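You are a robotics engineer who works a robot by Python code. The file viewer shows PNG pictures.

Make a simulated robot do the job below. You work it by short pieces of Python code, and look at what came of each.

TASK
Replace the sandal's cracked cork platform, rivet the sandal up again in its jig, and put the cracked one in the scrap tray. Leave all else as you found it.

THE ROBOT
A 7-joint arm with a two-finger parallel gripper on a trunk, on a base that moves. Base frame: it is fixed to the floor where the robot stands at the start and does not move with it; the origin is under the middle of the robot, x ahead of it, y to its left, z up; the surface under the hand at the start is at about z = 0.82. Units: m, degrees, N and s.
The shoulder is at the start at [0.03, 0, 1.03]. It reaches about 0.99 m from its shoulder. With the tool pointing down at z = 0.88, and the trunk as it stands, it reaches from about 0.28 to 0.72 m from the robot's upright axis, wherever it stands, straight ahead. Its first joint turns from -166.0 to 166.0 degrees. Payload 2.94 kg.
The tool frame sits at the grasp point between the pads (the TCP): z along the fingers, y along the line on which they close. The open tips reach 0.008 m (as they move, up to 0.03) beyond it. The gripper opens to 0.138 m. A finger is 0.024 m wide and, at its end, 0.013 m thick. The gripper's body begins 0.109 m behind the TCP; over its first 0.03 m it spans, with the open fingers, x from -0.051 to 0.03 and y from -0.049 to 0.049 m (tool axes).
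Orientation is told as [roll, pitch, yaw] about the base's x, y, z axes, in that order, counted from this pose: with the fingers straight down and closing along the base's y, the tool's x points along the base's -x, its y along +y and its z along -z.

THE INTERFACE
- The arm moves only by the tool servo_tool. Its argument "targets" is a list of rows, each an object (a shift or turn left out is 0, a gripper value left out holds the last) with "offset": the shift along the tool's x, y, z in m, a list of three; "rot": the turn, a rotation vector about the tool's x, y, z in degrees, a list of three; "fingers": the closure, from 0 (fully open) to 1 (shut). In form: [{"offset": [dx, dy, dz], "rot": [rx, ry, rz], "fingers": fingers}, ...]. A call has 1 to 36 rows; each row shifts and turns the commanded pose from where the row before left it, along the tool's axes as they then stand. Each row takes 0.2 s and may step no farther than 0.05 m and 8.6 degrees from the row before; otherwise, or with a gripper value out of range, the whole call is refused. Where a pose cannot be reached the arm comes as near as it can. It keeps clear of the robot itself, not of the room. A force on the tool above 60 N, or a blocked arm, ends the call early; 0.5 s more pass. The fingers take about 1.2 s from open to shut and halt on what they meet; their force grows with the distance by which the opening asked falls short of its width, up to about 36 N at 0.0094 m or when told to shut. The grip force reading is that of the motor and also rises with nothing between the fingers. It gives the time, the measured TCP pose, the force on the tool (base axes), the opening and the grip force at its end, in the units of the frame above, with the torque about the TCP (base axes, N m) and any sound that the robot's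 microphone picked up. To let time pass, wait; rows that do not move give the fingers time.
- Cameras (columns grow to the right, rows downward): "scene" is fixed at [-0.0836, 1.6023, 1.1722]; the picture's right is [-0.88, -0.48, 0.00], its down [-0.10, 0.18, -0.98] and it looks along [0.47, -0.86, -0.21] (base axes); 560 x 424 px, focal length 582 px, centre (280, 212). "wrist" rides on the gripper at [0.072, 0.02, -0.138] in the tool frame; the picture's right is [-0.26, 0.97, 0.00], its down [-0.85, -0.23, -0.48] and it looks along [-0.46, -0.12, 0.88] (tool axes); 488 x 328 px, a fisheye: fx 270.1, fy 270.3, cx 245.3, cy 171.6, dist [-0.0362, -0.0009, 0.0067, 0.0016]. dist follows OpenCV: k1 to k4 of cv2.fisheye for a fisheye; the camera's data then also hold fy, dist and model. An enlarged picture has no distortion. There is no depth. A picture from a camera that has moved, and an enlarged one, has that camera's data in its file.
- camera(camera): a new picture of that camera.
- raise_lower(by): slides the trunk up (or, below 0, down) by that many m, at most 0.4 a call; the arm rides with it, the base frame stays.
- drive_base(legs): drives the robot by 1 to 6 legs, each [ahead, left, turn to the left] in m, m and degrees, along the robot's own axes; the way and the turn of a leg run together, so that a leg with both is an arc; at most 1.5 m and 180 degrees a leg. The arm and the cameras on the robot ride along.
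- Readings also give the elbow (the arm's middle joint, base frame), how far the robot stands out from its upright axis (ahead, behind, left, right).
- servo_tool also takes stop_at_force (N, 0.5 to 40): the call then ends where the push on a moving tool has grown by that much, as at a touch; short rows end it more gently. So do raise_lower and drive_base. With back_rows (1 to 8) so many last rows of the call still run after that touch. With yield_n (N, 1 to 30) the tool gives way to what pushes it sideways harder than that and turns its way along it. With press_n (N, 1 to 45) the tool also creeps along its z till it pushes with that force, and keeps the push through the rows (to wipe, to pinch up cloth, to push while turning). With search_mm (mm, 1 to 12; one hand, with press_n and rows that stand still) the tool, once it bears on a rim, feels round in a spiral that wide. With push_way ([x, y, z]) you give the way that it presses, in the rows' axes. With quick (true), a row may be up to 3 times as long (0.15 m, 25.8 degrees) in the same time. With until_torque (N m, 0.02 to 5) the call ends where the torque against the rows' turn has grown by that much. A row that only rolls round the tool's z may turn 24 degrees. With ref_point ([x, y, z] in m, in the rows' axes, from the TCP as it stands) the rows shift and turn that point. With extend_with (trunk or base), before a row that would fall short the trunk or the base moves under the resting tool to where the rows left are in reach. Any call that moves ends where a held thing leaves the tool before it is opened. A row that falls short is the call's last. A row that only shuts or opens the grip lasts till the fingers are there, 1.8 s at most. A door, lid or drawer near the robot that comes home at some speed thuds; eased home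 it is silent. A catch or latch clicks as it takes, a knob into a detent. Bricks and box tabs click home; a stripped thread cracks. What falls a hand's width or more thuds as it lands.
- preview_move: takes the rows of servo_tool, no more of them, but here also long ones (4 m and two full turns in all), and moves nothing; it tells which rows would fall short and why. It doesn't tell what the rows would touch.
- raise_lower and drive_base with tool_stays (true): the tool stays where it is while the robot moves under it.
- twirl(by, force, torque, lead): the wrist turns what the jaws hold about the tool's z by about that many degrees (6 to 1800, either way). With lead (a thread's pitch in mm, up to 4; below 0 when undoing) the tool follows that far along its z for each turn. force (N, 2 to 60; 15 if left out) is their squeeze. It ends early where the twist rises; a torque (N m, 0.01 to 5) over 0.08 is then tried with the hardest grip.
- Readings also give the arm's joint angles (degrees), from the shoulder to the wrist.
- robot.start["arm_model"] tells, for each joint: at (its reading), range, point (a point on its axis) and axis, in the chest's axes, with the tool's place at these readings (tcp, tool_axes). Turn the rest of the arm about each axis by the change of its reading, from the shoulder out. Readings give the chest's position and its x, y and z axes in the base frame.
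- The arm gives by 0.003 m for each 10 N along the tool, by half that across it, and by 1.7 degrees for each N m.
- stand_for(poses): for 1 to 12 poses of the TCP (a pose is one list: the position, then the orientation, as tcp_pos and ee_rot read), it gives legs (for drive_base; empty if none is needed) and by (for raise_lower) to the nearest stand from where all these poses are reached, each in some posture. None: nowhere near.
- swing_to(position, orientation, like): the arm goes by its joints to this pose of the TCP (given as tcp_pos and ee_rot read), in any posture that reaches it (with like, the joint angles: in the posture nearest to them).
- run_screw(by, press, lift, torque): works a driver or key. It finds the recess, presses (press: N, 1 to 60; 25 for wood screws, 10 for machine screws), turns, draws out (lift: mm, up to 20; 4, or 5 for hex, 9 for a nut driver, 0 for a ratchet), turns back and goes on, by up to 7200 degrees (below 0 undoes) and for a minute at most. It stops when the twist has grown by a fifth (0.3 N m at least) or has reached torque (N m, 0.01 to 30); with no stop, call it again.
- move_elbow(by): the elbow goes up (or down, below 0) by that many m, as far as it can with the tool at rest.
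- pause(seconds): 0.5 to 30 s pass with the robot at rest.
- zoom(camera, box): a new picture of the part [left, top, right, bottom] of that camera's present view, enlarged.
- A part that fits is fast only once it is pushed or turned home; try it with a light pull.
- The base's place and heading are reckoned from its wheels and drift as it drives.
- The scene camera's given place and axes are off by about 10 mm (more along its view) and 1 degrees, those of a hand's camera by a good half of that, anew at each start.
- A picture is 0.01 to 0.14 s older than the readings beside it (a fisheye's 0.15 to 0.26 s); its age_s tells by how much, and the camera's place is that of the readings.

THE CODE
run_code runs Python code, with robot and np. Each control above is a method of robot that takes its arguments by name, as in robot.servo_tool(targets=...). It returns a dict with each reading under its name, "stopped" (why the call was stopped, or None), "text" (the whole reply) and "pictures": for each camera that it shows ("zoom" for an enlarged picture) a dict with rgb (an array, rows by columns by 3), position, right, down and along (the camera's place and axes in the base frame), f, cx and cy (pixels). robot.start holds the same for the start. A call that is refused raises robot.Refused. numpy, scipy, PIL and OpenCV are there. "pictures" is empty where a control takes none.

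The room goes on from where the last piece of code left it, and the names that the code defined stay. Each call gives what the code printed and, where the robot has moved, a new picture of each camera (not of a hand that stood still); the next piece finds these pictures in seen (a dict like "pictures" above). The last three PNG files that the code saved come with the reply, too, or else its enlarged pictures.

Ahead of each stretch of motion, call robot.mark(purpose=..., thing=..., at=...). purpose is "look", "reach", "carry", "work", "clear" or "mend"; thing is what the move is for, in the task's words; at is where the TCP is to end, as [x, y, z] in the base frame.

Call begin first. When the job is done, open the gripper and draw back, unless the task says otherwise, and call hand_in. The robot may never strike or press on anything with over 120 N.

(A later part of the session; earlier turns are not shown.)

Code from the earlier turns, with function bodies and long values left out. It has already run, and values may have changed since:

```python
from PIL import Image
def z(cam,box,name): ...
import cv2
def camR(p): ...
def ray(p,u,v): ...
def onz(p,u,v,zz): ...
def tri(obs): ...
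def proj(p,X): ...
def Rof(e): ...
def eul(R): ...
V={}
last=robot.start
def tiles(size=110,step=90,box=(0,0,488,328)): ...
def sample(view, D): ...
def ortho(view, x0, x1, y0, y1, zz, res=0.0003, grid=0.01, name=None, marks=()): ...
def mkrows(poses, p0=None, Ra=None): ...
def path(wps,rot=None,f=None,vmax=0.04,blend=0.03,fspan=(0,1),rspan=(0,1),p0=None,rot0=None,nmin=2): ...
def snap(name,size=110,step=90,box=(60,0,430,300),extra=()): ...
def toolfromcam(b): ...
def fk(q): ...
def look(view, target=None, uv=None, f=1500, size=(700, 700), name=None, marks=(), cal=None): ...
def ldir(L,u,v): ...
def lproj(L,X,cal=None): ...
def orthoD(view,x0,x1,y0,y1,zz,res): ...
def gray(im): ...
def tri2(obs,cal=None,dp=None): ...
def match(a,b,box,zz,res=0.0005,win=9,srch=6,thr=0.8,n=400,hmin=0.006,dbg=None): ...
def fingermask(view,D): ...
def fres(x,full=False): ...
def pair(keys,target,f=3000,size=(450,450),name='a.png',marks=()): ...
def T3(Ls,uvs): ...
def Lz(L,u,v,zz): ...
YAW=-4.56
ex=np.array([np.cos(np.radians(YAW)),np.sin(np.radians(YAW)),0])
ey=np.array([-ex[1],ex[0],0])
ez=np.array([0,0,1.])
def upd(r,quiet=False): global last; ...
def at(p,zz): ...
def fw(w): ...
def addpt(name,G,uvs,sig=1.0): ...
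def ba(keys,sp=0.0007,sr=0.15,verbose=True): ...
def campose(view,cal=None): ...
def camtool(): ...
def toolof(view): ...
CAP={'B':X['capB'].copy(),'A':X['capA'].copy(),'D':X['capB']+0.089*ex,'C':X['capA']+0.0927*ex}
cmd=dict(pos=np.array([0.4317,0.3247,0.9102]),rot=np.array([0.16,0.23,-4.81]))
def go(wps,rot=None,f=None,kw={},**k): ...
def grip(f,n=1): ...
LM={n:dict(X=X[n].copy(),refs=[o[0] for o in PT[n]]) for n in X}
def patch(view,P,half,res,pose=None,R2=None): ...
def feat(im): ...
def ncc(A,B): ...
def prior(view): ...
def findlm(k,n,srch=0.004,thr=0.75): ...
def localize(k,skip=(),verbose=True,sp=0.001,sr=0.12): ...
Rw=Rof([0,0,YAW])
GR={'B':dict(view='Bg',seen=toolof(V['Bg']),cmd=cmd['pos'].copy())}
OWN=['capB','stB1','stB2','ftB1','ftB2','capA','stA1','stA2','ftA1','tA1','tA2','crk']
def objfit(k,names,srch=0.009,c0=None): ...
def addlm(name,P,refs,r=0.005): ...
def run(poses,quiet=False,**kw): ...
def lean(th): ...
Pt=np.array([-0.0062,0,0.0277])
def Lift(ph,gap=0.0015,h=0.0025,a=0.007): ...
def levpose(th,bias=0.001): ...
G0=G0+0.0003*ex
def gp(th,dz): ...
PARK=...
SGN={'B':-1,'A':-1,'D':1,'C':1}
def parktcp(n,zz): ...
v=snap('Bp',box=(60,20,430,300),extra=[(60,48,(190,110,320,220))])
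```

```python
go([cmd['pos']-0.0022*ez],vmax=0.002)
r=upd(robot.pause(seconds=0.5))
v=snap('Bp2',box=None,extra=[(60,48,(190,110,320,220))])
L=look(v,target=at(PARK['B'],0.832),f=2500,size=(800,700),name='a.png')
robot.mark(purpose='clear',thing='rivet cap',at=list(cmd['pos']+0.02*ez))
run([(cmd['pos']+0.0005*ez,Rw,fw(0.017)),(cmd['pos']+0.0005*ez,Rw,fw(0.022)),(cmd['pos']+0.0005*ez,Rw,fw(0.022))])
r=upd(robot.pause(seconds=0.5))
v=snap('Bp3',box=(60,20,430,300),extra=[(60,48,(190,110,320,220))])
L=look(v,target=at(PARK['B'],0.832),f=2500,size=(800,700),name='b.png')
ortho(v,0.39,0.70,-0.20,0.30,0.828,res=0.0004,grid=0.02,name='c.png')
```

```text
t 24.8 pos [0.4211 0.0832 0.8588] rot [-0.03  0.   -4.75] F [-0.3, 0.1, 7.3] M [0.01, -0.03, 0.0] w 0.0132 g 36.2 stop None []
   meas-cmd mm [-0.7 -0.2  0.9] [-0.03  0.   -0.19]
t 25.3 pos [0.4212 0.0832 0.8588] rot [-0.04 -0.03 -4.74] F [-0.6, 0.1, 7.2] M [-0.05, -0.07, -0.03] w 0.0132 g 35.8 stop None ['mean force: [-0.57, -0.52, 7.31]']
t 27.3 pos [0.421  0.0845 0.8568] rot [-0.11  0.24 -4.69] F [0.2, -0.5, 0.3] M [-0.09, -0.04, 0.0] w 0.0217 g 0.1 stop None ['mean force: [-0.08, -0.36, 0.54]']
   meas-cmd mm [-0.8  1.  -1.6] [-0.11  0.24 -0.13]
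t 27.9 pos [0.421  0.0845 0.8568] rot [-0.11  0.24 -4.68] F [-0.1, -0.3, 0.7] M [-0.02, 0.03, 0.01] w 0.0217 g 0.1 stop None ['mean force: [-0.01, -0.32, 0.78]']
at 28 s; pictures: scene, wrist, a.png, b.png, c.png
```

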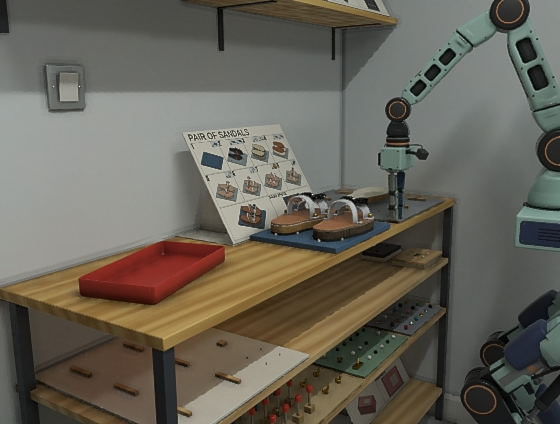

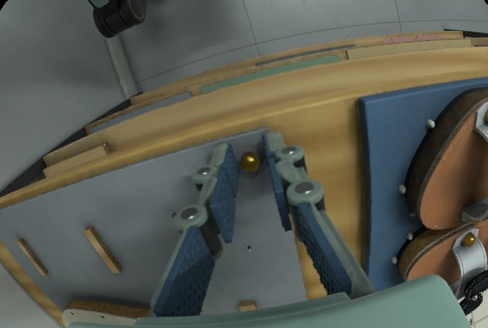

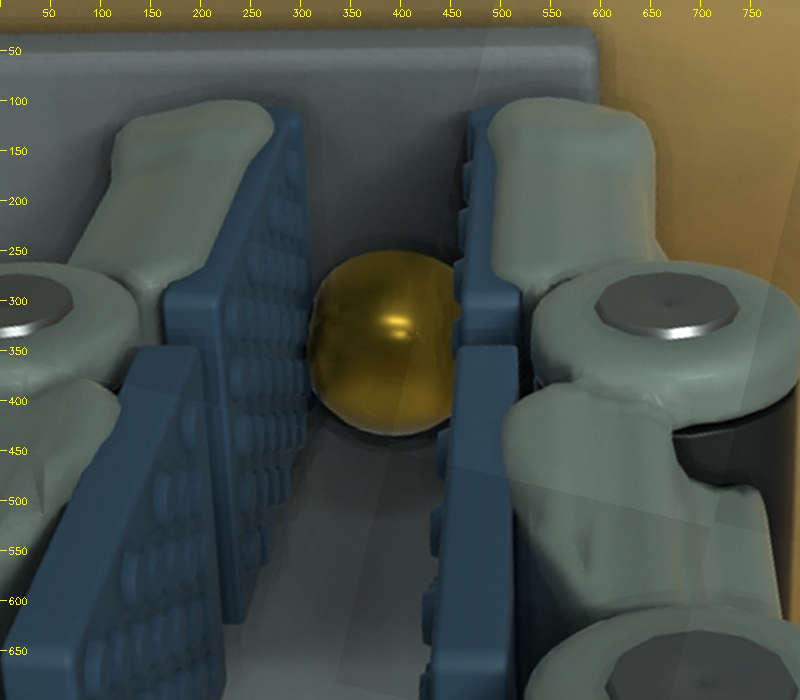

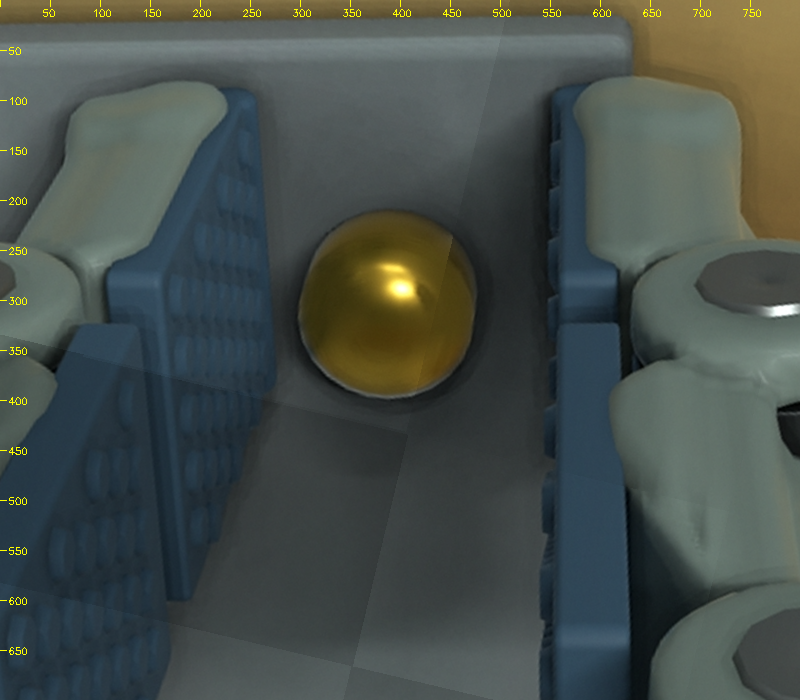

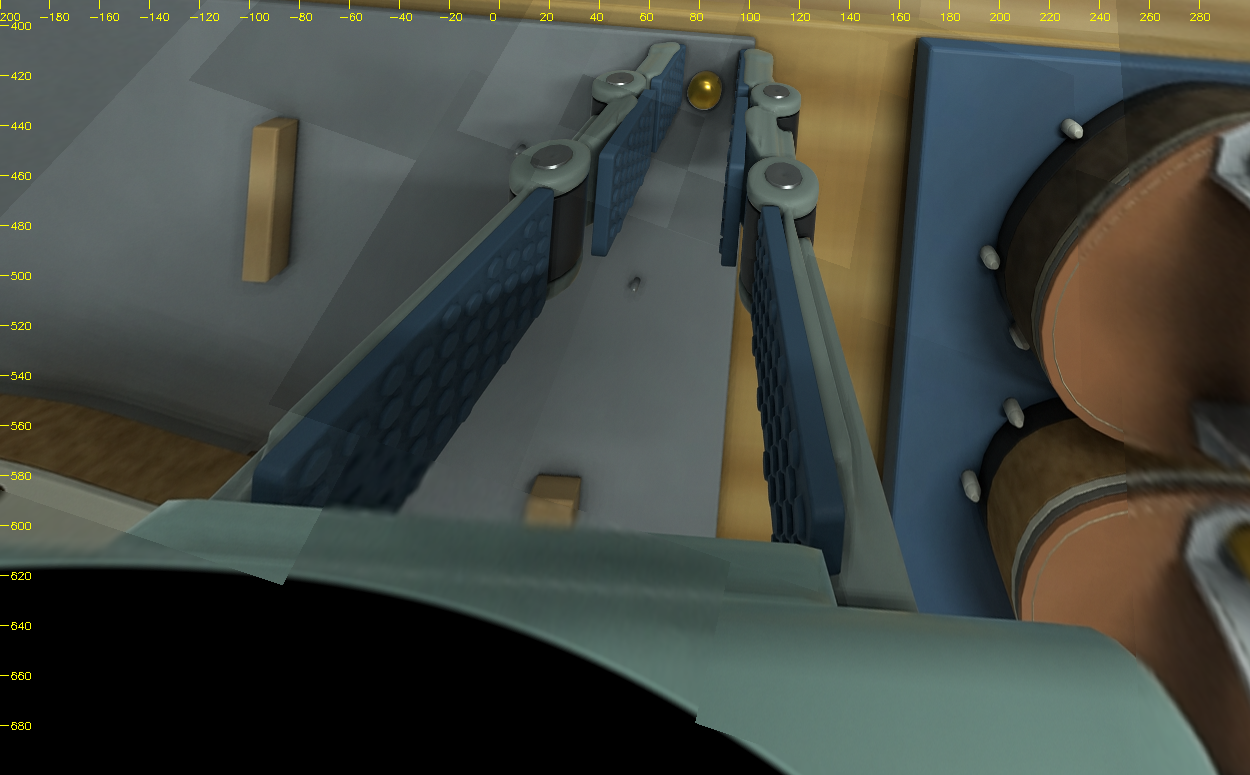

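```python
PARKCMD={'B':cmd['pos'].copy()}
STD=dict(box=(60,20,430,300),extra=[(60,48,(190,110,320,220))])
def settle(name,skip=None,**k):
    upd(robot.pause(seconds=0.5),quiet=True);print('   ',[l for l in last['text'].split('\n') if 'mean' in l or 'heard' in l],last['moment'],last['grip_width'])
    v=snap(name,**(k or STD));return localize(name,skip=OWN if skip is None else skip)
def lmnow(k,n,srch=0.004):
    m=findlm(k,n,srch)
    if not m: return None
    o,Rc=campose(V[k]);d=Rc@m[0];P=LM[n]['X'];return o+d*(P[2]-o[2])/d[2]
SH=np.array([0.0,-0.0008,0])
tg=at(CAP['A']+SH-0.0062*ex,0.909)
robot.mark(purpose='reach',thing='rivet cap',at=list(at(tg,0.896)))
go([at(cmd['pos'],0.93),at(tg-0.003*ex,0.93),tg],vmax=0.045,blend=0.035)
p,R=settle('A1')
cA=lmnow('A1','capA');print(cA,cA-CAP['A'],'cap in tool',R.T@(cA-p))
L=look(V['A1'],target=CAP['A'],f=2500,size=(800,700),name='a.png',marks=[cA])
ortho(V['A1'],0.39,0.60,0.15,0.48,0.865,res=0.0003,grid=0.02,name='b.png')
```

```text
t 29.9 pos [0.4227 0.2643 0.9076] rot [ 0.    0.18 -4.79] F [0.5, 0.1, -0.4] M [-0.01, -0.01, 0.01] w 0.0217 g 0.1 stop None []
   meas-cmd mm [-0.4  0.5 -1.4] [ 0.    0.18 -0.23]
    ['mean force: [0.46, 0.06, 0.01]'] [0.01, 0.01, -0.02] 0.0217
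A1 seen [0.4232 0.264  0.907 ] [-0.15  0.1  -4.74] n 10 / 10 rms 1.02 corr [ 0.3 -0.5 -0.4] [-0.22 -0.04  0.04] seen-cmd [ 0.1  0.1 -2. ]
Traceback (most recent call last):
  File "code35", line 16, in <module>
    cA=lmnow('A1','capA');print(cA,cA-CAP['A'],'cap in tool',R.T@(cA-p))
                                   ~~^~~~~~~~~
TypeError: unsupported operand type(s) for -: 'NoneType' and 'float'
at 30 s; pictures: scene, wrist, 456_zoom.png, 457_zoom.png, 458_zoom.png
```

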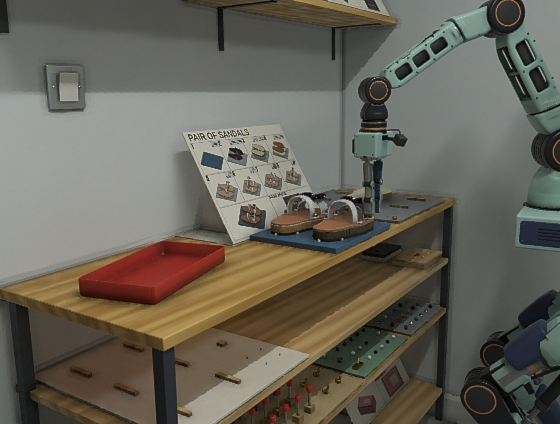

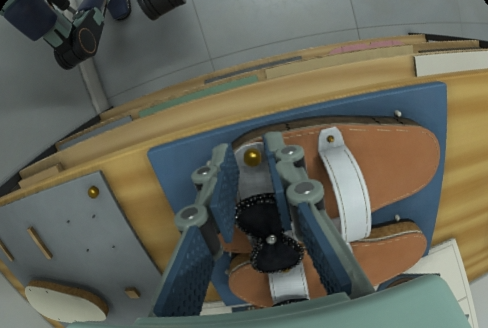

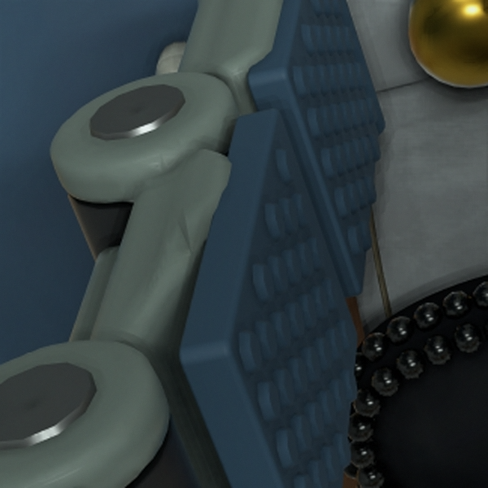

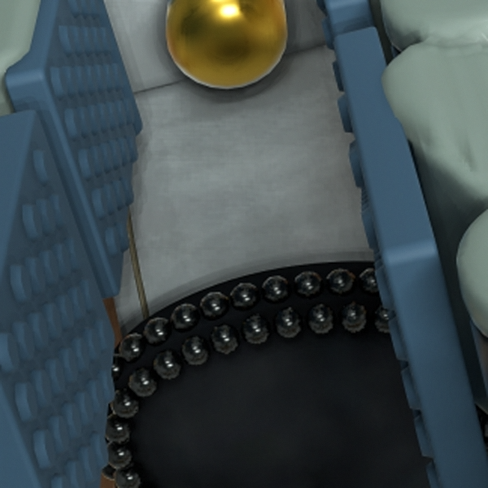

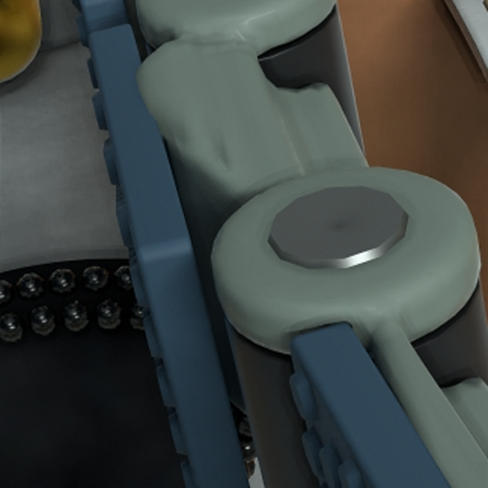

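```python
def findcap(k,P,name='a.png',f=2500):
    L=look(V[k],target=P,f=f,size=(700,600));im=L['im'];hsv=cv2.cvtColor(cv2.GaussianBlur(im,(0,0),1),cv2.COLOR_RGB2HSV)
    m=((hsv[...,1]>130)&(hsv[...,0]>=12)&(hsv[...,0]<=35)).astype(np.uint8)
    rr=0.0065*f/np.linalg.norm(P-campose(V[k])[0]);yy,xx=np.mgrid[:600,:700];m&=(np.hypot(xx-350,yy-300)<rr*1.6).astype(np.uint8)
    m=cv2.morphologyEx(m,cv2.MORPH_OPEN,np.ones((5,5),np.uint8))
    n,lab,stt,cen=cv2.connectedComponentsWithStats(m);i=1+np.argmax(stt[1:,4]);x,y,w,h=stt[i,:4]
    u,vv=x+w/2,y+h/2;Q=Lz(L,u,vv,P[2]);im=im.copy();cv2.rectangle(im,(x,y),(x+w-1,y+h-1),(255,0,0),1)
    if name: Image.fromarray(im).save(name)
    p,R=toolof(V[k]);print('cap',Q,'size mm',np.round(np.array([w,h])/rr*6.5,1),'in tool',R.T@(Q-p));return Q
cA=findcap('A1',CAP['A']);print(cA-CAP['A'])
ortho(V['A1'],0.39,0.62,0.15,0.48,0.865,res=0.0003,grid=0.02,name='b.png')
```

```text
cap [0.4295 0.263  0.87  ] size mm [12.7 13.2] in tool [-0.0064 -0.0004  0.0371]
[ 0.0002 -0.0012  0.    ]
at 30 s; pictures: a.png, b.png
```

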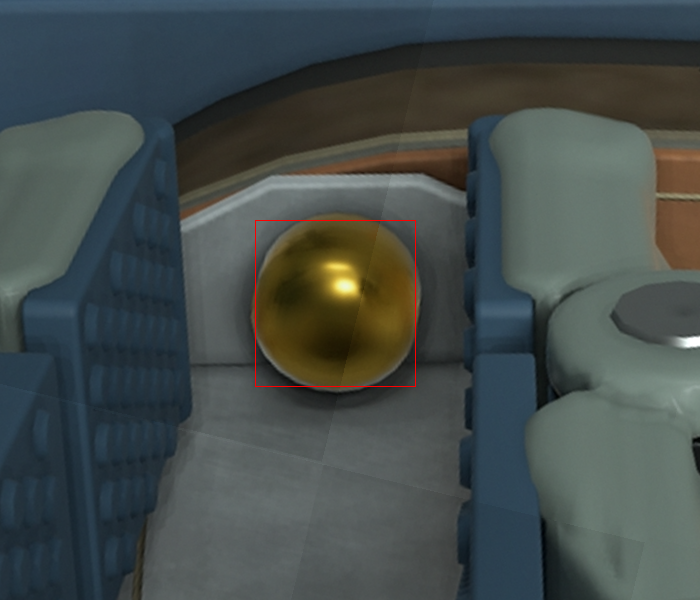

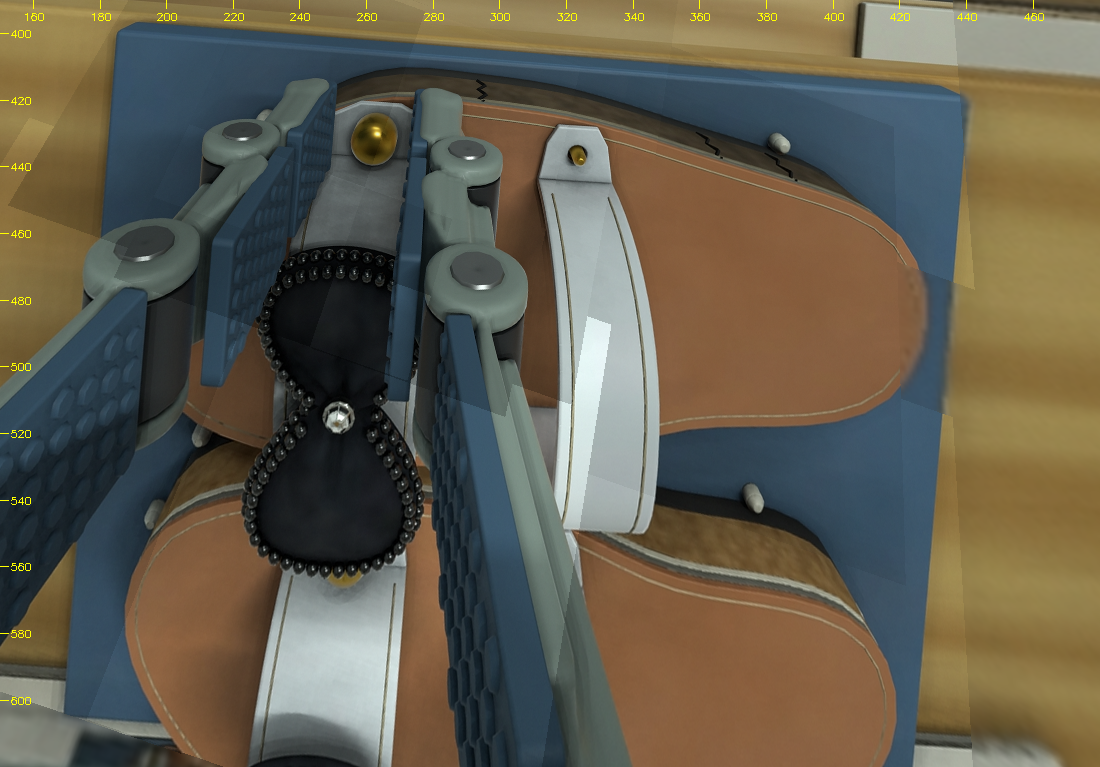

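```python
def heard(r): return 'heard' in r['text']
def lever(n,angles,a=0.0075,gap=0.0002):
    sg=SGN[n]
    def lp(t): return (G0+(Lift(t,gap,0.0033,a)-0.0008)*ez-lean(sg*t)@Pt,lean(sg*t),None)
    robot.mark(purpose='work',thing='rivet cap',at=list(lp(angles[-1])[0]))
    r=run([lp(t) for t in angles]+[lp(angles[-1])]);return heard(r)
go([cmd['pos']-0.0004*ey-0.014*ez],vmax=0.004,kw=dict(stop_at_force=3))
zA=cmd['pos'][2]
grip(1.0)
p,R=settle('Ag');GR['A']=dict(view='Ag',seen=(p,R),cmd=cmd['pos'].copy())
cA2=findcap('Ag',cA)
```

```text
t 32.0 pos [0.4222 0.263  0.8971] rot [-0.04  0.2  -4.64] F [-0.9, -0.6, 0.7] M [0.01, 0.0, -0.03] w 0.0217 g 0.1 stop stopped in row 6: the force on the tool changed by as much as was asked; the commanded pose now lies on the row's line, as far along as the tool got ["stopped in row 6: the force on the tool changed by as much as was asked; the commanded pose now lies on the row's line, as far along as the tool got"]
   meas-cmd mm [-0.9 -0.5  0.5] [-0.04  0.2  -0.08]
t 32.8 pos [0.422  0.2632 0.8971] rot [-0.05  0.21 -4.62] F [-0.4, 0.9, 0.7] M [0.0, -0.01, -0.01] w 0.0131 g 35.8 stop None ['mean force: [0.04, 0.78, 0.36]']
   meas-cmd mm [-1.1 -0.3  0.5] [-0.05  0.21 -0.06]
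    ['mean force: [-0.46, 0.47, -0.17]'] [0.01, 0.01, 0.03] 0.0131
Ag seen [0.4227 0.2637 0.8965] [-0.13  0.1  -4.7 ] n 10 / 10 rms 1.08 corr [ 0.7  0.6 -0.6] [-0.09 -0.11 -0.08] seen-cmd [-0.4  0.3 -0.1]
cap [0.4295 0.2622 0.87  ] size mm [11.7 13.3] in tool [-0.0069 -0.0009  0.0265]
at 33 s; pictures: scene, wrist, a.png
```

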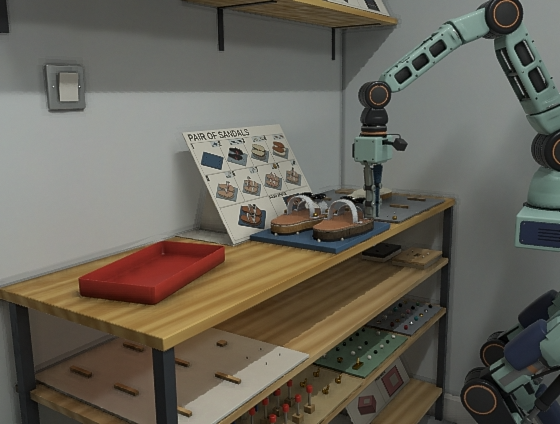

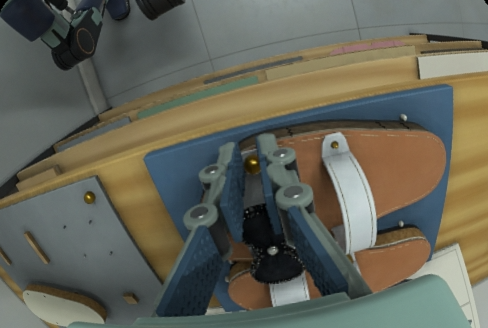

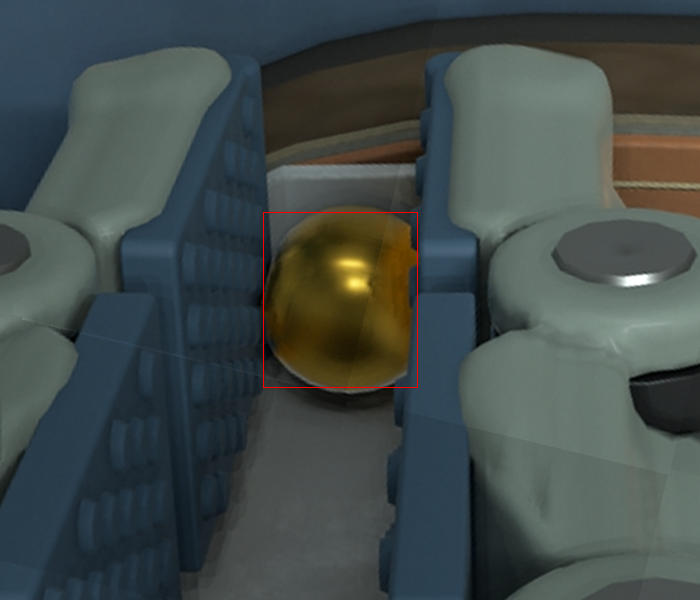

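```python
Pt=np.array([-0.0066,0,0.0277]);G0=cmd['pos']+Rw@Pt
th=None
for angs in [[3,7,10,13],[15,17],[19,21],[23,25]]:
    h=lever('A',angs,gap=0.001);th=angs[-1]
    if h or np.linalg.norm(last['wrist_force'])>15: break
print(th,h)
S=z('scene',[340,195,390,240],'b.png')
```

```text
t 34.5 pos [0.4167 0.2634 0.896 ] rot [  0.32 -13.25  -4.71] F [2.2, 1.7, -0.6] M [0.03, -0.09, 0.06] w 0.0131 g 35.4 stop None ['heard: pop']
   meas-cmd mm [-0.3 -0.6  1.5] [ 0.32 -0.25 -0.15]
13 True
b.png (424, 560, 3) {'position': array([-0.0836,  1.6023,  1.1722]), 'right': array([-0.8753, -0.4835,  0.    ]), 'down': array([-0.1003,  0.1816, -0.9782]), 'along': array([ 0.473 , -0.8563, -0.2075]), 'f': 5488.1, 'cx': -520.9, 'cy': 160.2, 'age_s': 0.034}
at 34 s; pictures: scene, wrist, b.png
```

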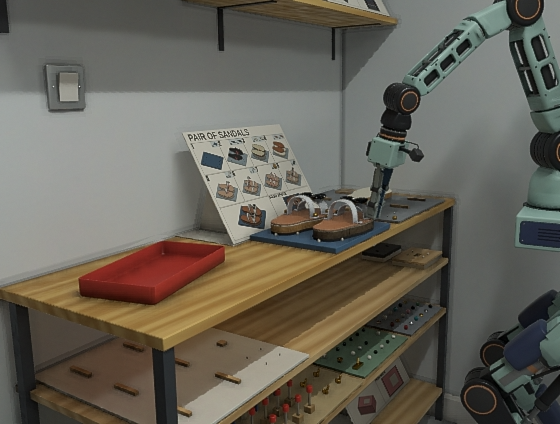

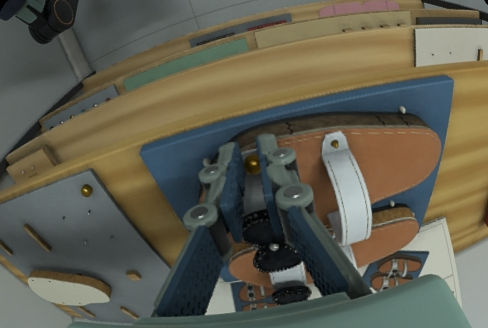

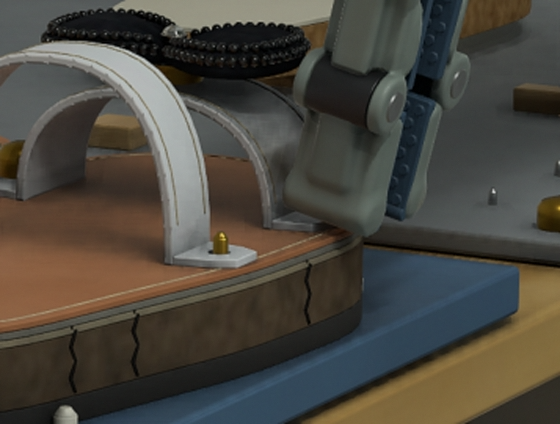

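```python
for n in ['capA']: LM[n]['off']=True
def liftoff(n,th):
    sg=SGN[n];return [gp(sg*th,0.003),gp(sg*th*0.8,0.007),gp(sg*th*0.4,0.013),gp(0,0.022)]
def park(n,head,wps):
    robot.mark(purpose='carry',thing='rivet cap',at=list(parktcp(n,0.859)))
    run(head+path(wps+[parktcp(n,0.866)],p0=head[-1][0],rot0=[0,0,YAW],vmax=0.045,blend=0.04))
    go([parktcp(n,0.855)],vmax=0.003,kw=dict(stop_at_force=3))
    robot.mark(purpose='clear',thing='rivet cap',at=list(cmd['pos']))
    grip(fw(0.022));PARKCMD[n]=cmd['pos'].copy()
park('A',liftoff('A',13),[[0.419,0.255,0.937],[0.42,0.205,0.935],parktcp('A',0.915)])
p,R=settle('Ap')
PK={};PK['A']=findcap('Ap',at(PARK['A'],0.8317))
```

```text
t 37.3 pos [0.4814 0.0799 0.8674] rot [ 0.   -0.11 -4.66] F [-0.1, -0.8, 0.8] M [0.02, -0.01, 0.01] w 0.0131 g 36.0 stop None []
   meas-cmd mm [1.6 0.9 1.4] [ 0.   -0.11 -0.1 ]
t 39.2 pos [0.4782 0.08   0.8576] rot [ 0.01 -0.05 -4.59] F [0.4, -0.3, 1.3] M [0.0, -0.02, -0.02] w 0.0131 g 35.8 stop stopped in row 6: the force on the tool changed by as much as was asked; the commanded pose now lies on the row's line, as far along as the tool got ["stopped in row 6: the force on the tool changed by as much as was asked; the commanded pose now lies on the row's line, as far along as the tool got"]
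   meas-cmd mm [-1.6  1.   0.4] [ 0.01 -0.05 -0.03]
t 39.8 pos [0.4782 0.0799 0.8575] rot [ 0.01 -0.05 -4.59] F [0.3, 0.1, 0.6] M [0.01, -0.01, 0.02] w 0.0218 g 0.6 stop None ['mean force: [0.08, 0.17, 0.2]']
   meas-cmd mm [-1.6  0.9  0.3] [ 0.01 -0.05 -0.03]
    ['mean force: [-0.25, 0.1, 0.16]'] [-0.01, -0.03, 0.01] 0.0218
Ap seen [0.4794 0.0789 0.858 ] [ 0.   -0.16 -4.5 ] n 4 / 4 rms 1.04 corr [ 1.2 -1.1  0.4] [-0.01 -0.11  0.08] seen-cmd [-0.4 -0.1  0.8]
cap [0.4852 0.0784 0.8317] size mm [12.5 13.3] in tool [-0.0057 -0.0001  0.0263]
at 40 s; pictures: scene, wrist, a.png
```

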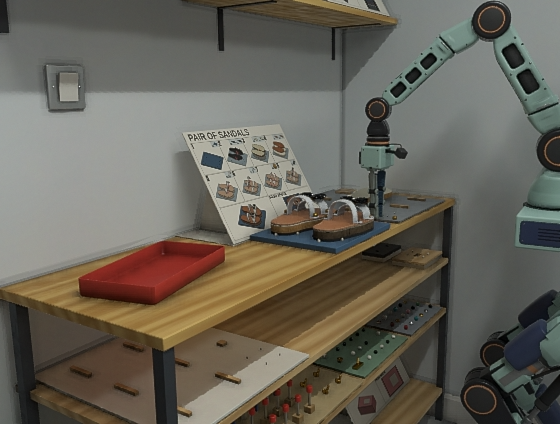

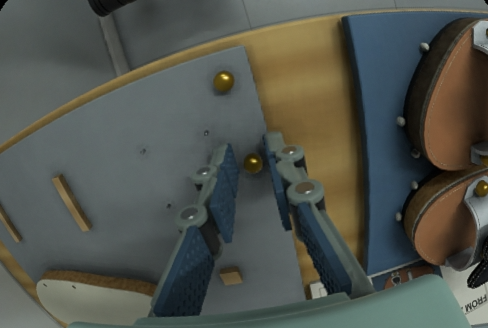

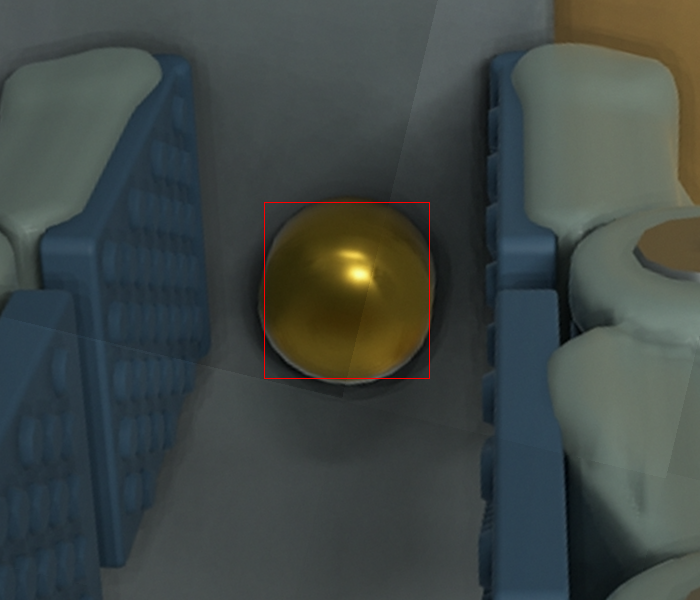

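```python
GB=pair(['s0','A1'],[0.476,0.26,0.908],f=1500,size=(600,700),name='a.png')
S=z('scene',[315,186,365,224],'b.png')
```

```text
b.png (424, 560, 3) {'position': array([-0.0836,  1.6023,  1.1722]), 'right': array([-0.8753, -0.4835,  0.    ]), 'down': array([-0.1003,  0.1816, -0.9782]), 'along': array([ 0.473 , -0.8563, -0.2075]), 'f': 6499.1, 'cx': -389.5, 'cy': 290.1, 'age_s': 0.042}
at 40 s; pictures: a.png, b.png
```

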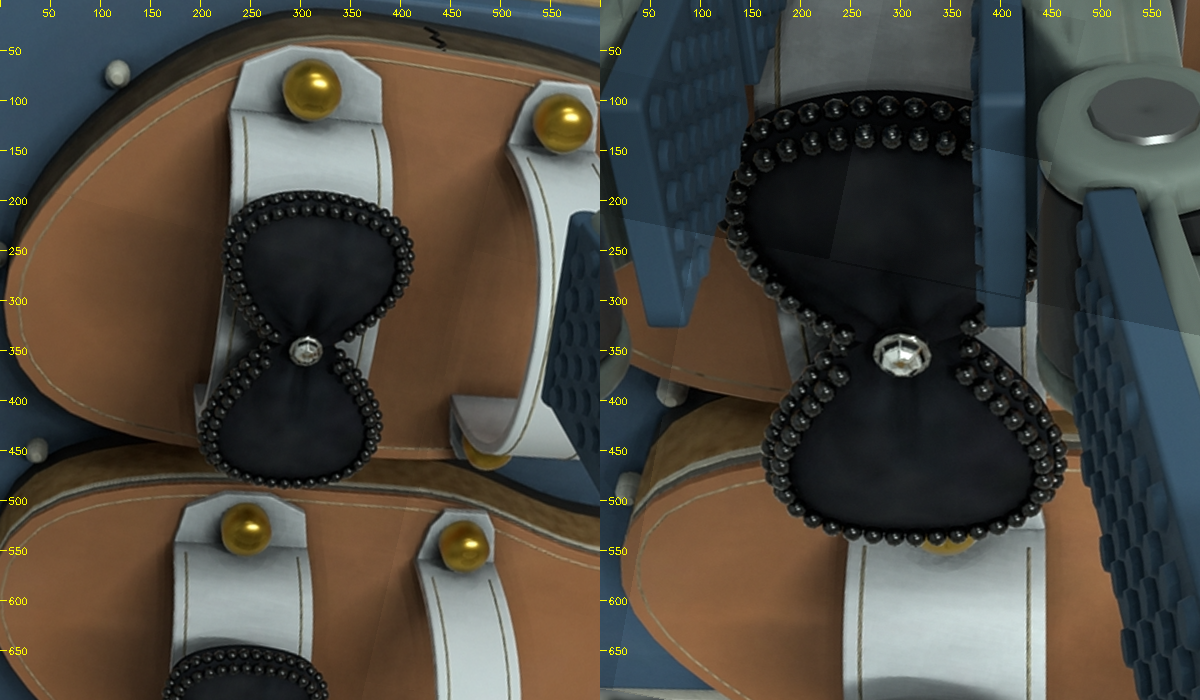

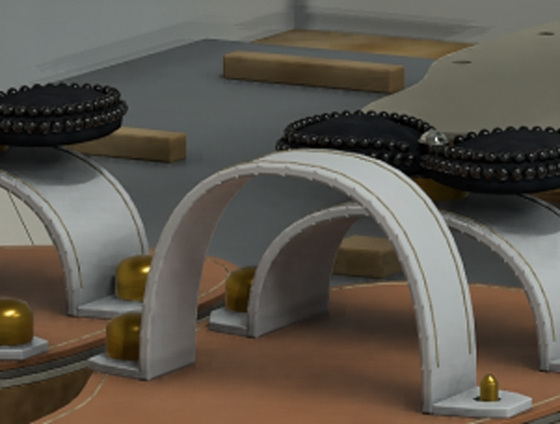

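```python
gem=T3(GB,[(306,351),(302,355)])
for nm,L,uv in [('far end',GB[0],(285,487)),('far end',GB[1],(312,545)),('near end',GB[0],(320,190)),('near end',GB[1],(280,90)),('lobe -y',GB[0],(222,255)),('lobe +y',GB[0],(413,255)),('lobe2 -y',GB[1],(162,465)),('lobe2 +y',GB[1],(466,462))]:
    for zz in (0.902,0.908):
        P=Lz(L,*uv,zz);print(nm,zz,P,'u,v from A',np.round([(P-CAP['A'])@ex*1000,(P-CAP['A'])@ey*1000],1))
print((gem-CAP['A'])@ex,(gem-CAP['A'])@ey)
```

```text
[0.4746 0.2608 0.9108] [0.19 0.19]
far end 0.902 [0.5157 0.2596 0.902 ] u,v from A [86.4  2.3]
far end 0.908 [0.5117 0.2587 0.908 ] u,v from A [82.6  1.2]
far end 0.902 [0.5205 0.255  0.902 ] u,v from A [91.7 -1.9]
far end 0.908 [0.5136 0.2564 0.908 ] u,v from A [84.7 -1.1]
near end 0.902 [0.4408 0.2628 0.902 ] u,v from A [11.5 -0.4]
near end 0.908 [0.4384 0.2619 0.908 ] u,v from A [ 9.2 -1.6]
near end 0.902 [0.4412 0.2622 0.902 ] u,v from A [12. -1.]
near end 0.908 [0.4376 0.2633 0.908 ] u,v from A [ 8.3 -0.2]
lobe -y 0.902 [0.4561 0.2425 0.902 ] u,v from A [ 28.4 -19.4]
lobe -y 0.908 [0.4534 0.242  0.908 ] u,v from A [ 25.7 -20.1]
lobe +y 0.902 [0.4557 0.2843 0.902 ] u,v from A [24.7 22.2]
lobe +y 0.908 [0.4529 0.283  0.908 ] u,v from A [22.1 20.6]
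lobe2 -y 0.902 [0.5018 0.2357 0.902 ] u,v from A [ 74.6 -22.6]
lobe2 -y 0.908 [0.4957 0.2378 0.908 ] u,v from A [ 68.3 -21. ]
lobe2 +y 0.902 [0.5042 0.2792 0.902 ] u,v from A [73.4 21. ]
lobe2 +y 0.908 [0.4979 0.2796 0.908 ] u,v from A [67.2 20.9]
0.04542072655718348 0.0002578098363176928
at 40 s; pictures: none, as the robot has not moved
```

```python
SH=np.array([0.0002,-0.0011,0])
tg=at(CAP['C']+SH+0.0066*ex,0.911)
robot.mark(purpose='reach',thing='rivet cap',at=list(at(tg,0.896)))
go([at(cmd['pos'],0.925),at(tg+0.003*ex-0.09*ey,0.965),at(tg+0.003*ex,0.965),tg],vmax=0.045,blend=0.035)
p,R=settle('C1')
L=look(V['C1'],target=CAP['C'],f=2500,size=(800,700),name='a.png',marks=[CAP['C']+SH])
S=z('scene',[310,185,360,230],'b.png')
```

```text
t 42.5 pos [0.528  0.2564 0.914 ] rot [-0.02 -0.08 -4.71] F [0.9, 0.4, 0.0] M [0.0, -0.02, -0.02] w 0.0218 g 0.0 stop None []
   meas-cmd mm [-0.5  1.2  3. ] [-0.02 -0.08 -0.15]
    ['mean force: [0.07, -0.02, -0.12]'] [0.0, -0.01, -0.02] 0.0218
C1 seen [0.5274 0.2558 0.9134] [-0.01 -0.24 -4.66] n 11 / 11 rms 1.21 corr [-0.8 -0.7 -0.8] [-0.06 -0.13  0.03] seen-cmd [-1.1  0.6  2.4]
b.png (424, 560, 3) {'position': array([-0.0836,  1.6023,  1.1722]), 'right': array([-0.8753, -0.4835,  0.    ]), 'down': array([-0.1003,  0.1816, -0.9782]), 'along': array([ 0.473 , -0.8563, -0.2075]), 'f': 5488.1, 'cx': -238.2, 'cy': 254.4, 'age_s': 0.045}
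at 43 s; pictures: scene, wrist, a.png, b.png
```

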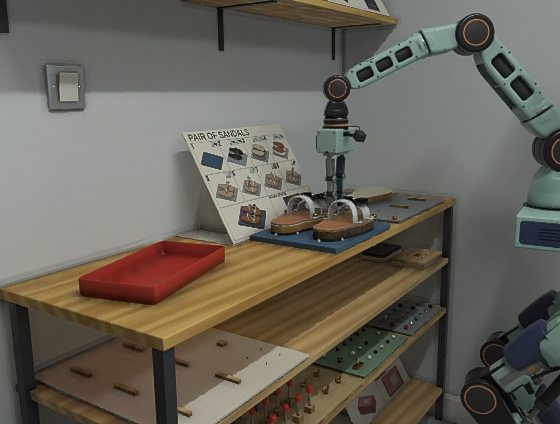

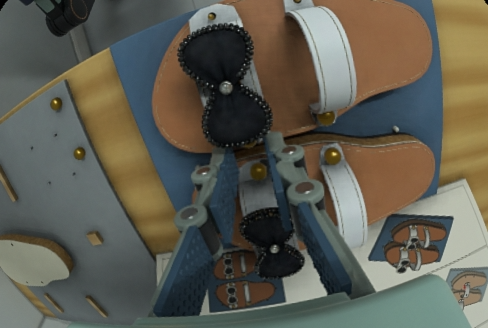

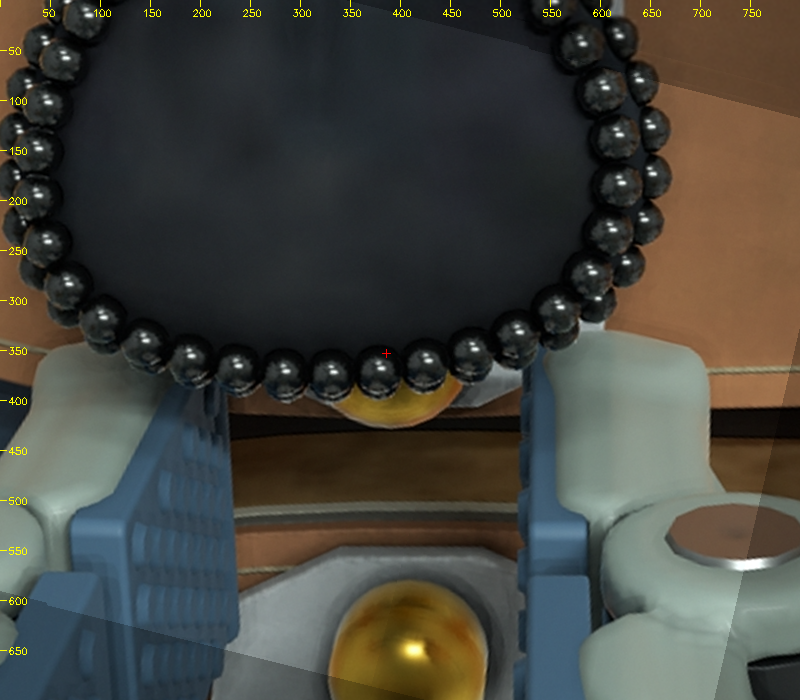

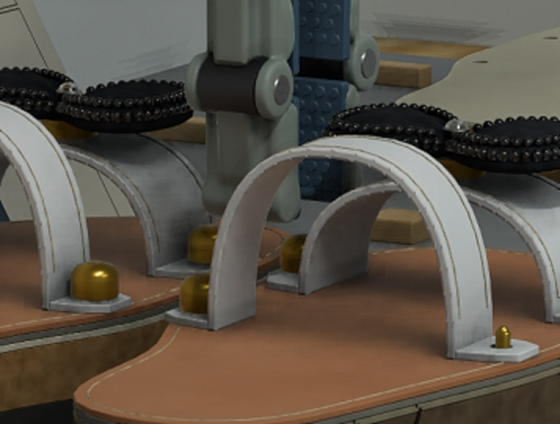

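```python
cC=Lz(L,392,341,0.870);p,R=toolof(V['C1']);e=R.T@(cC-p);print(cC,e)
LD=look(V['C1'],target=CAP['D'],f=2500,size=(600,500),name='a.png',marks=[CAP['D']+SH])
d=-(e[0]-0.0064)*ex+e[1]*ey
go([cmd['pos']+d-0.008*ez,cmd['pos']+d-0.021*ez],vmax=0.004,kw=dict(stop_at_force=3))
grip(1.0)
p,R=settle('Cg');GR['C']=dict(view='Cg',seen=(p,R),cmd=cmd['pos'].copy());print(R.T@(cC-p))
L=look(V['Cg'],target=CAP['C'],f=2500,size=(800,700),name='b.png',marks=[cC])
S=z('scene',[310,185,360,230],'c.png')
```

```text
[0.5209 0.2562 0.87  ] [ 0.0067 -0.0001  0.0433]
t 44.9 pos [0.5269 0.2556 0.8968] rot [-0.02 -0.09 -4.72] F [0.1, 0.5, 0.7] M [0.0, 0.02, -0.01] w 0.0218 g 0.0 stop stopped in row 7: the force on the tool changed by as much as was asked; the commanded pose now lies on the row's line, as far along as the tool got ["stopped in row 7: the force on the tool changed by as much as was asked; the commanded pose now lies on the row's line, as far along as the tool got"]
   meas-cmd mm [-1.3  0.5  0. ] [-0.02 -0.09 -0.16]
t 45.7 pos [0.5281 0.2559 0.8972] rot [ 0.12 -0.08 -4.69] F [-0.6, 2.7, -0.1] M [0.02, -0.02, 0.02] w 0.0133 g 35.4 stop None ['mean force: [0.29, 0.9, 0.51]']
   meas-cmd mm [-0.   0.8  0.4] [ 0.12 -0.08 -0.13]
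    ['mean force: [0.43, 1.71, 0.65]'] [0.02, -0.04, -0.04] 0.0133
Cg seen [0.528  0.2555 0.8965] [ 0.11 -0.18 -4.65] n 10 / 10 rms 1.04 corr [-0.2 -0.4 -0.7] [-0.02 -0.11  0.06] seen-cmd [-0.2  0.4 -0.3]
[0.0072 0.0001 0.0265]
c.png (424, 560, 3) {'position': array([-0.0836,  1.6023,  1.1722]), 'right': array([-0.8753, -0.4835,  0.    ]), 'down': array([-0.1003,  0.1816, -0.9782]), 'along': array([ 0.473 , -0.8563, -0.2075]), 'f': 5488.1, 'cx': -238.2, 'cy': 254.4, 'age_s': 0.026}
at 46 s; pictures: scene, wrist, a.png, b.png, c.png
```

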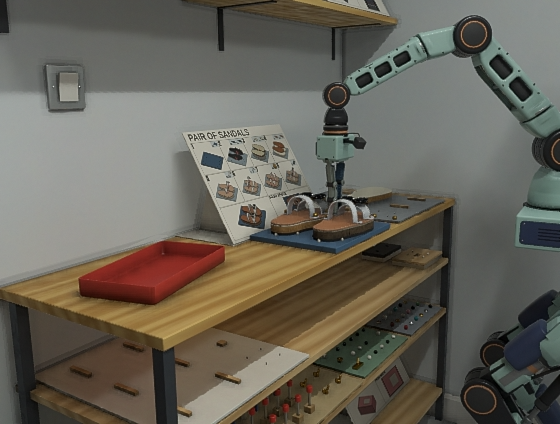

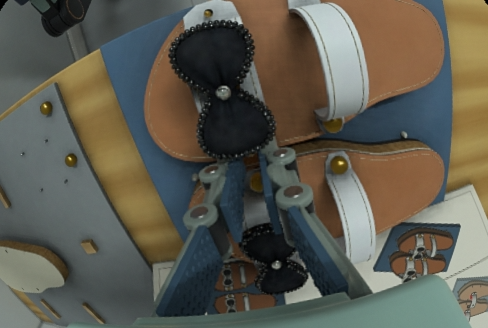

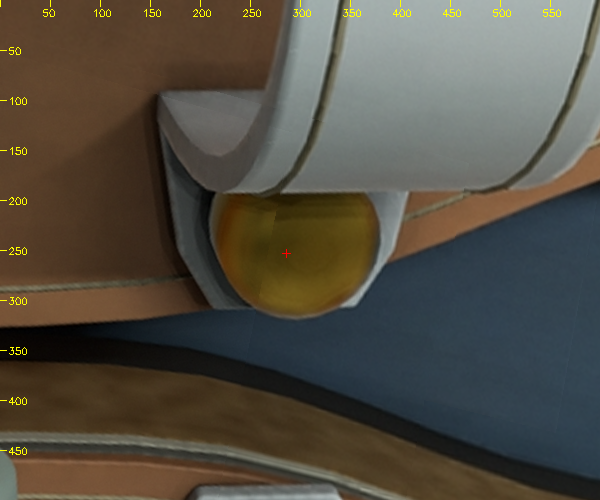

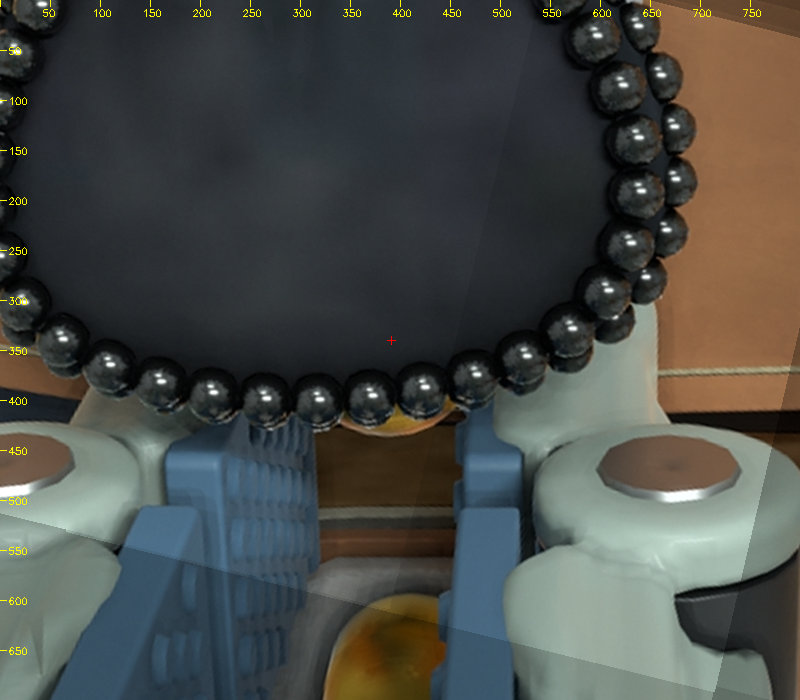

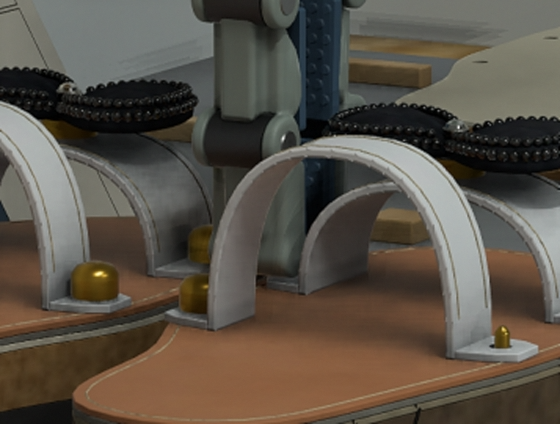

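```python
Lx=look(V['C1'],target=CAP['C'],f=2500,size=(800,700))
for nm,uv,zz in [('our edge',(250,414),0.8625),('our edge',(520,417),0.8625),('our edge',(760,407),0.8625),('other top',(250,524),0.862),('other top',(390,521),0.862),('other top',(515,522),0.862),('other cork top',(390,501),0.858),('other tab',(390,548),0.863)]:
    P=Lz(Lx,*uv,zz);print(nm,np.round([(P-cC)@ex*1000,(P-cC)@ey*1000],1))
cD=Lz(LD,294,233,0.870);print(cD,(cD-CAP['B'])@ex,(cD-CAP['B'])@ey)
for nm,uv,zz in [('our edge',(10,327),0.8625),('our edge',(180,315),0.8625),('our edge',(420,258),0.8625),('our edge',(590,185),0.8625),('other top',(100,455),0.862),('other top',(300,468),0.862),('other top',(400,492),0.862)]:
    P=Lz(LD,*uv,zz);print('D',nm,np.round([(P-cD)@ex*1000,(P-cD)@ey*1000],1))
```

```text
our edge [  9.3 -12.9]
our edge [9.5 9.8]
our edge [ 8.6 29.6]
other top [ 19.7 -13.6]
other top [19.3 -1.5]
other top [19.4  9.2]
other cork top [19.2 -1.8]
other tab [21.4 -1.5]
[0.5232 0.3163 0.87  ] 0.08754264624026295 -0.0005983958598817055
D our edge [ 11.  -21.8]
D our edge [10.  -7.6]
D our edge [ 4.9 12.8]
D our edge [-1.7 27.3]
D other top [ 23.  -13.7]
D other top [24.6  3.9]
D other top [27.1 13.1]
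at 46 s; pictures: none, as the robot has not moved
```

```python
Pt=np.array([0.0070,0,0.0277]);G0=cmd['pos']+Rw@Pt
for angs in [[3,7,10,13],[15,17],[19,21]]:
    h=lever('C',angs,gap=0.001);th=angs[-1]
    if h or np.linalg.norm(last['wrist_force'])>10: break
print(th,h)
S=z('scene',[300,180,380,245],'b.png')
```

```text
t 47.4 pos [0.5335 0.2544 0.8948] rot [ 0.04 12.9  -4.82] F [1.8, 2.2, 1.5] M [0.11, -0.05, -0.03] w 0.0133 g 35.9 stop None ['heard: pop']
   meas-cmd mm [-0.8 -0.2  0.3] [ 0.04 -0.1  -0.26]
13 True
b.png (424, 560, 3) {'position': array([-0.0836,  1.6023,  1.1722]), 'right': array([-0.8753, -0.4835,  0.    ]), 'down': array([-0.1003,  0.1816, -0.9782]), 'along': array([ 0.473 , -0.8563, -0.2075]), 'f': 3799.5, 'cx': -111.4, 'cy': 208.7, 'age_s': 0.019}
at 47 s; pictures: scene, wrist, b.png
```

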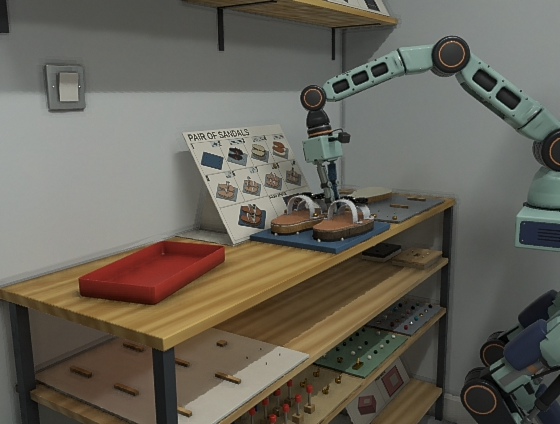

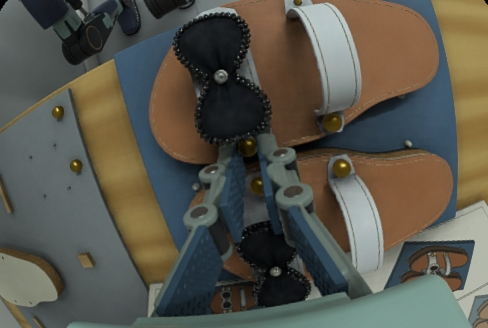

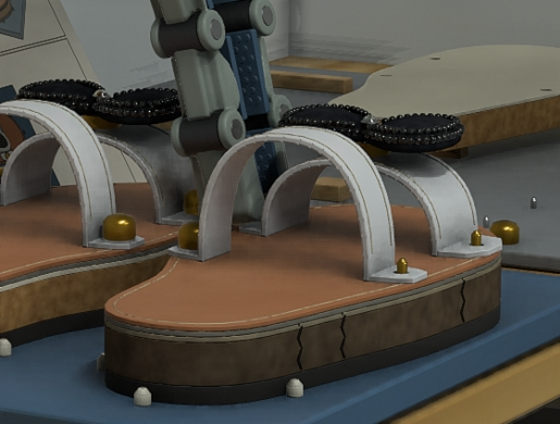

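```python
park('C',liftoff('C',13),[[0.531,0.254,0.962],[0.535,0.19,0.955],parktcp('C',0.92)])
p,R=settle('Cp')
PK['C']=findcap('Cp',at(PARK['C'],0.8317))
```

```text
t 50.1 pos [0.564  0.0724 0.865 ] rot [-0.14  0.08 -4.8 ] F [0.7, 0.3, -0.3] M [-0.02, 0.02, 0.03] w 0.0133 g 35.8 stop None []
   meas-cmd mm [-2.2  0.2 -1. ] [-0.14  0.08 -0.24]
t 51.8 pos [0.5644 0.0713 0.8583] rot [-0.08 -0.04 -4.71] F [0.6, 0.0, 0.7] M [-0.01, -0.01, 0.02] w 0.0133 g 35.3 stop stopped in row 6: the force on the tool changed by as much as was asked; the commanded pose now lies on the row's line, as far along as the tool got ["stopped in row 6: the force on the tool changed by as much as was asked; the commanded pose now lies on the row's line, as far along as the tool got"]
   meas-cmd mm [-1.8 -0.9 -0.1] [-0.08 -0.04 -0.15]
t 52.4 pos [0.5649 0.0715 0.8577] rot [-0.13  0.05 -4.77] F [-0.3, -0.7, -0.6] M [0.0, 0.0, 0.02] w 0.0219 g 0.1 stop None ['mean force: [0.38, -0.28, 0.13]']
   meas-cmd mm [-1.2 -0.7 -0.7] [-0.13  0.05 -0.21]
    ['mean force: [-0.07, -0.14, -0.09]'] [0.02, 0.0, 0.05] 0.0219
Cp seen [0.565  0.0716 0.8577] [-0.14  0.04 -4.76] n 0 / 0 rms None corr [0. 0. 0.] [0. 0. 0.] seen-cmd [-1.2 -0.6 -0.7]
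cap [0.5575 0.0731 0.8317] size mm [12.5 13.1] in tool [0.0075 0.001  0.026 ]
at 53 s; pictures: scene, wrist, a.png
```

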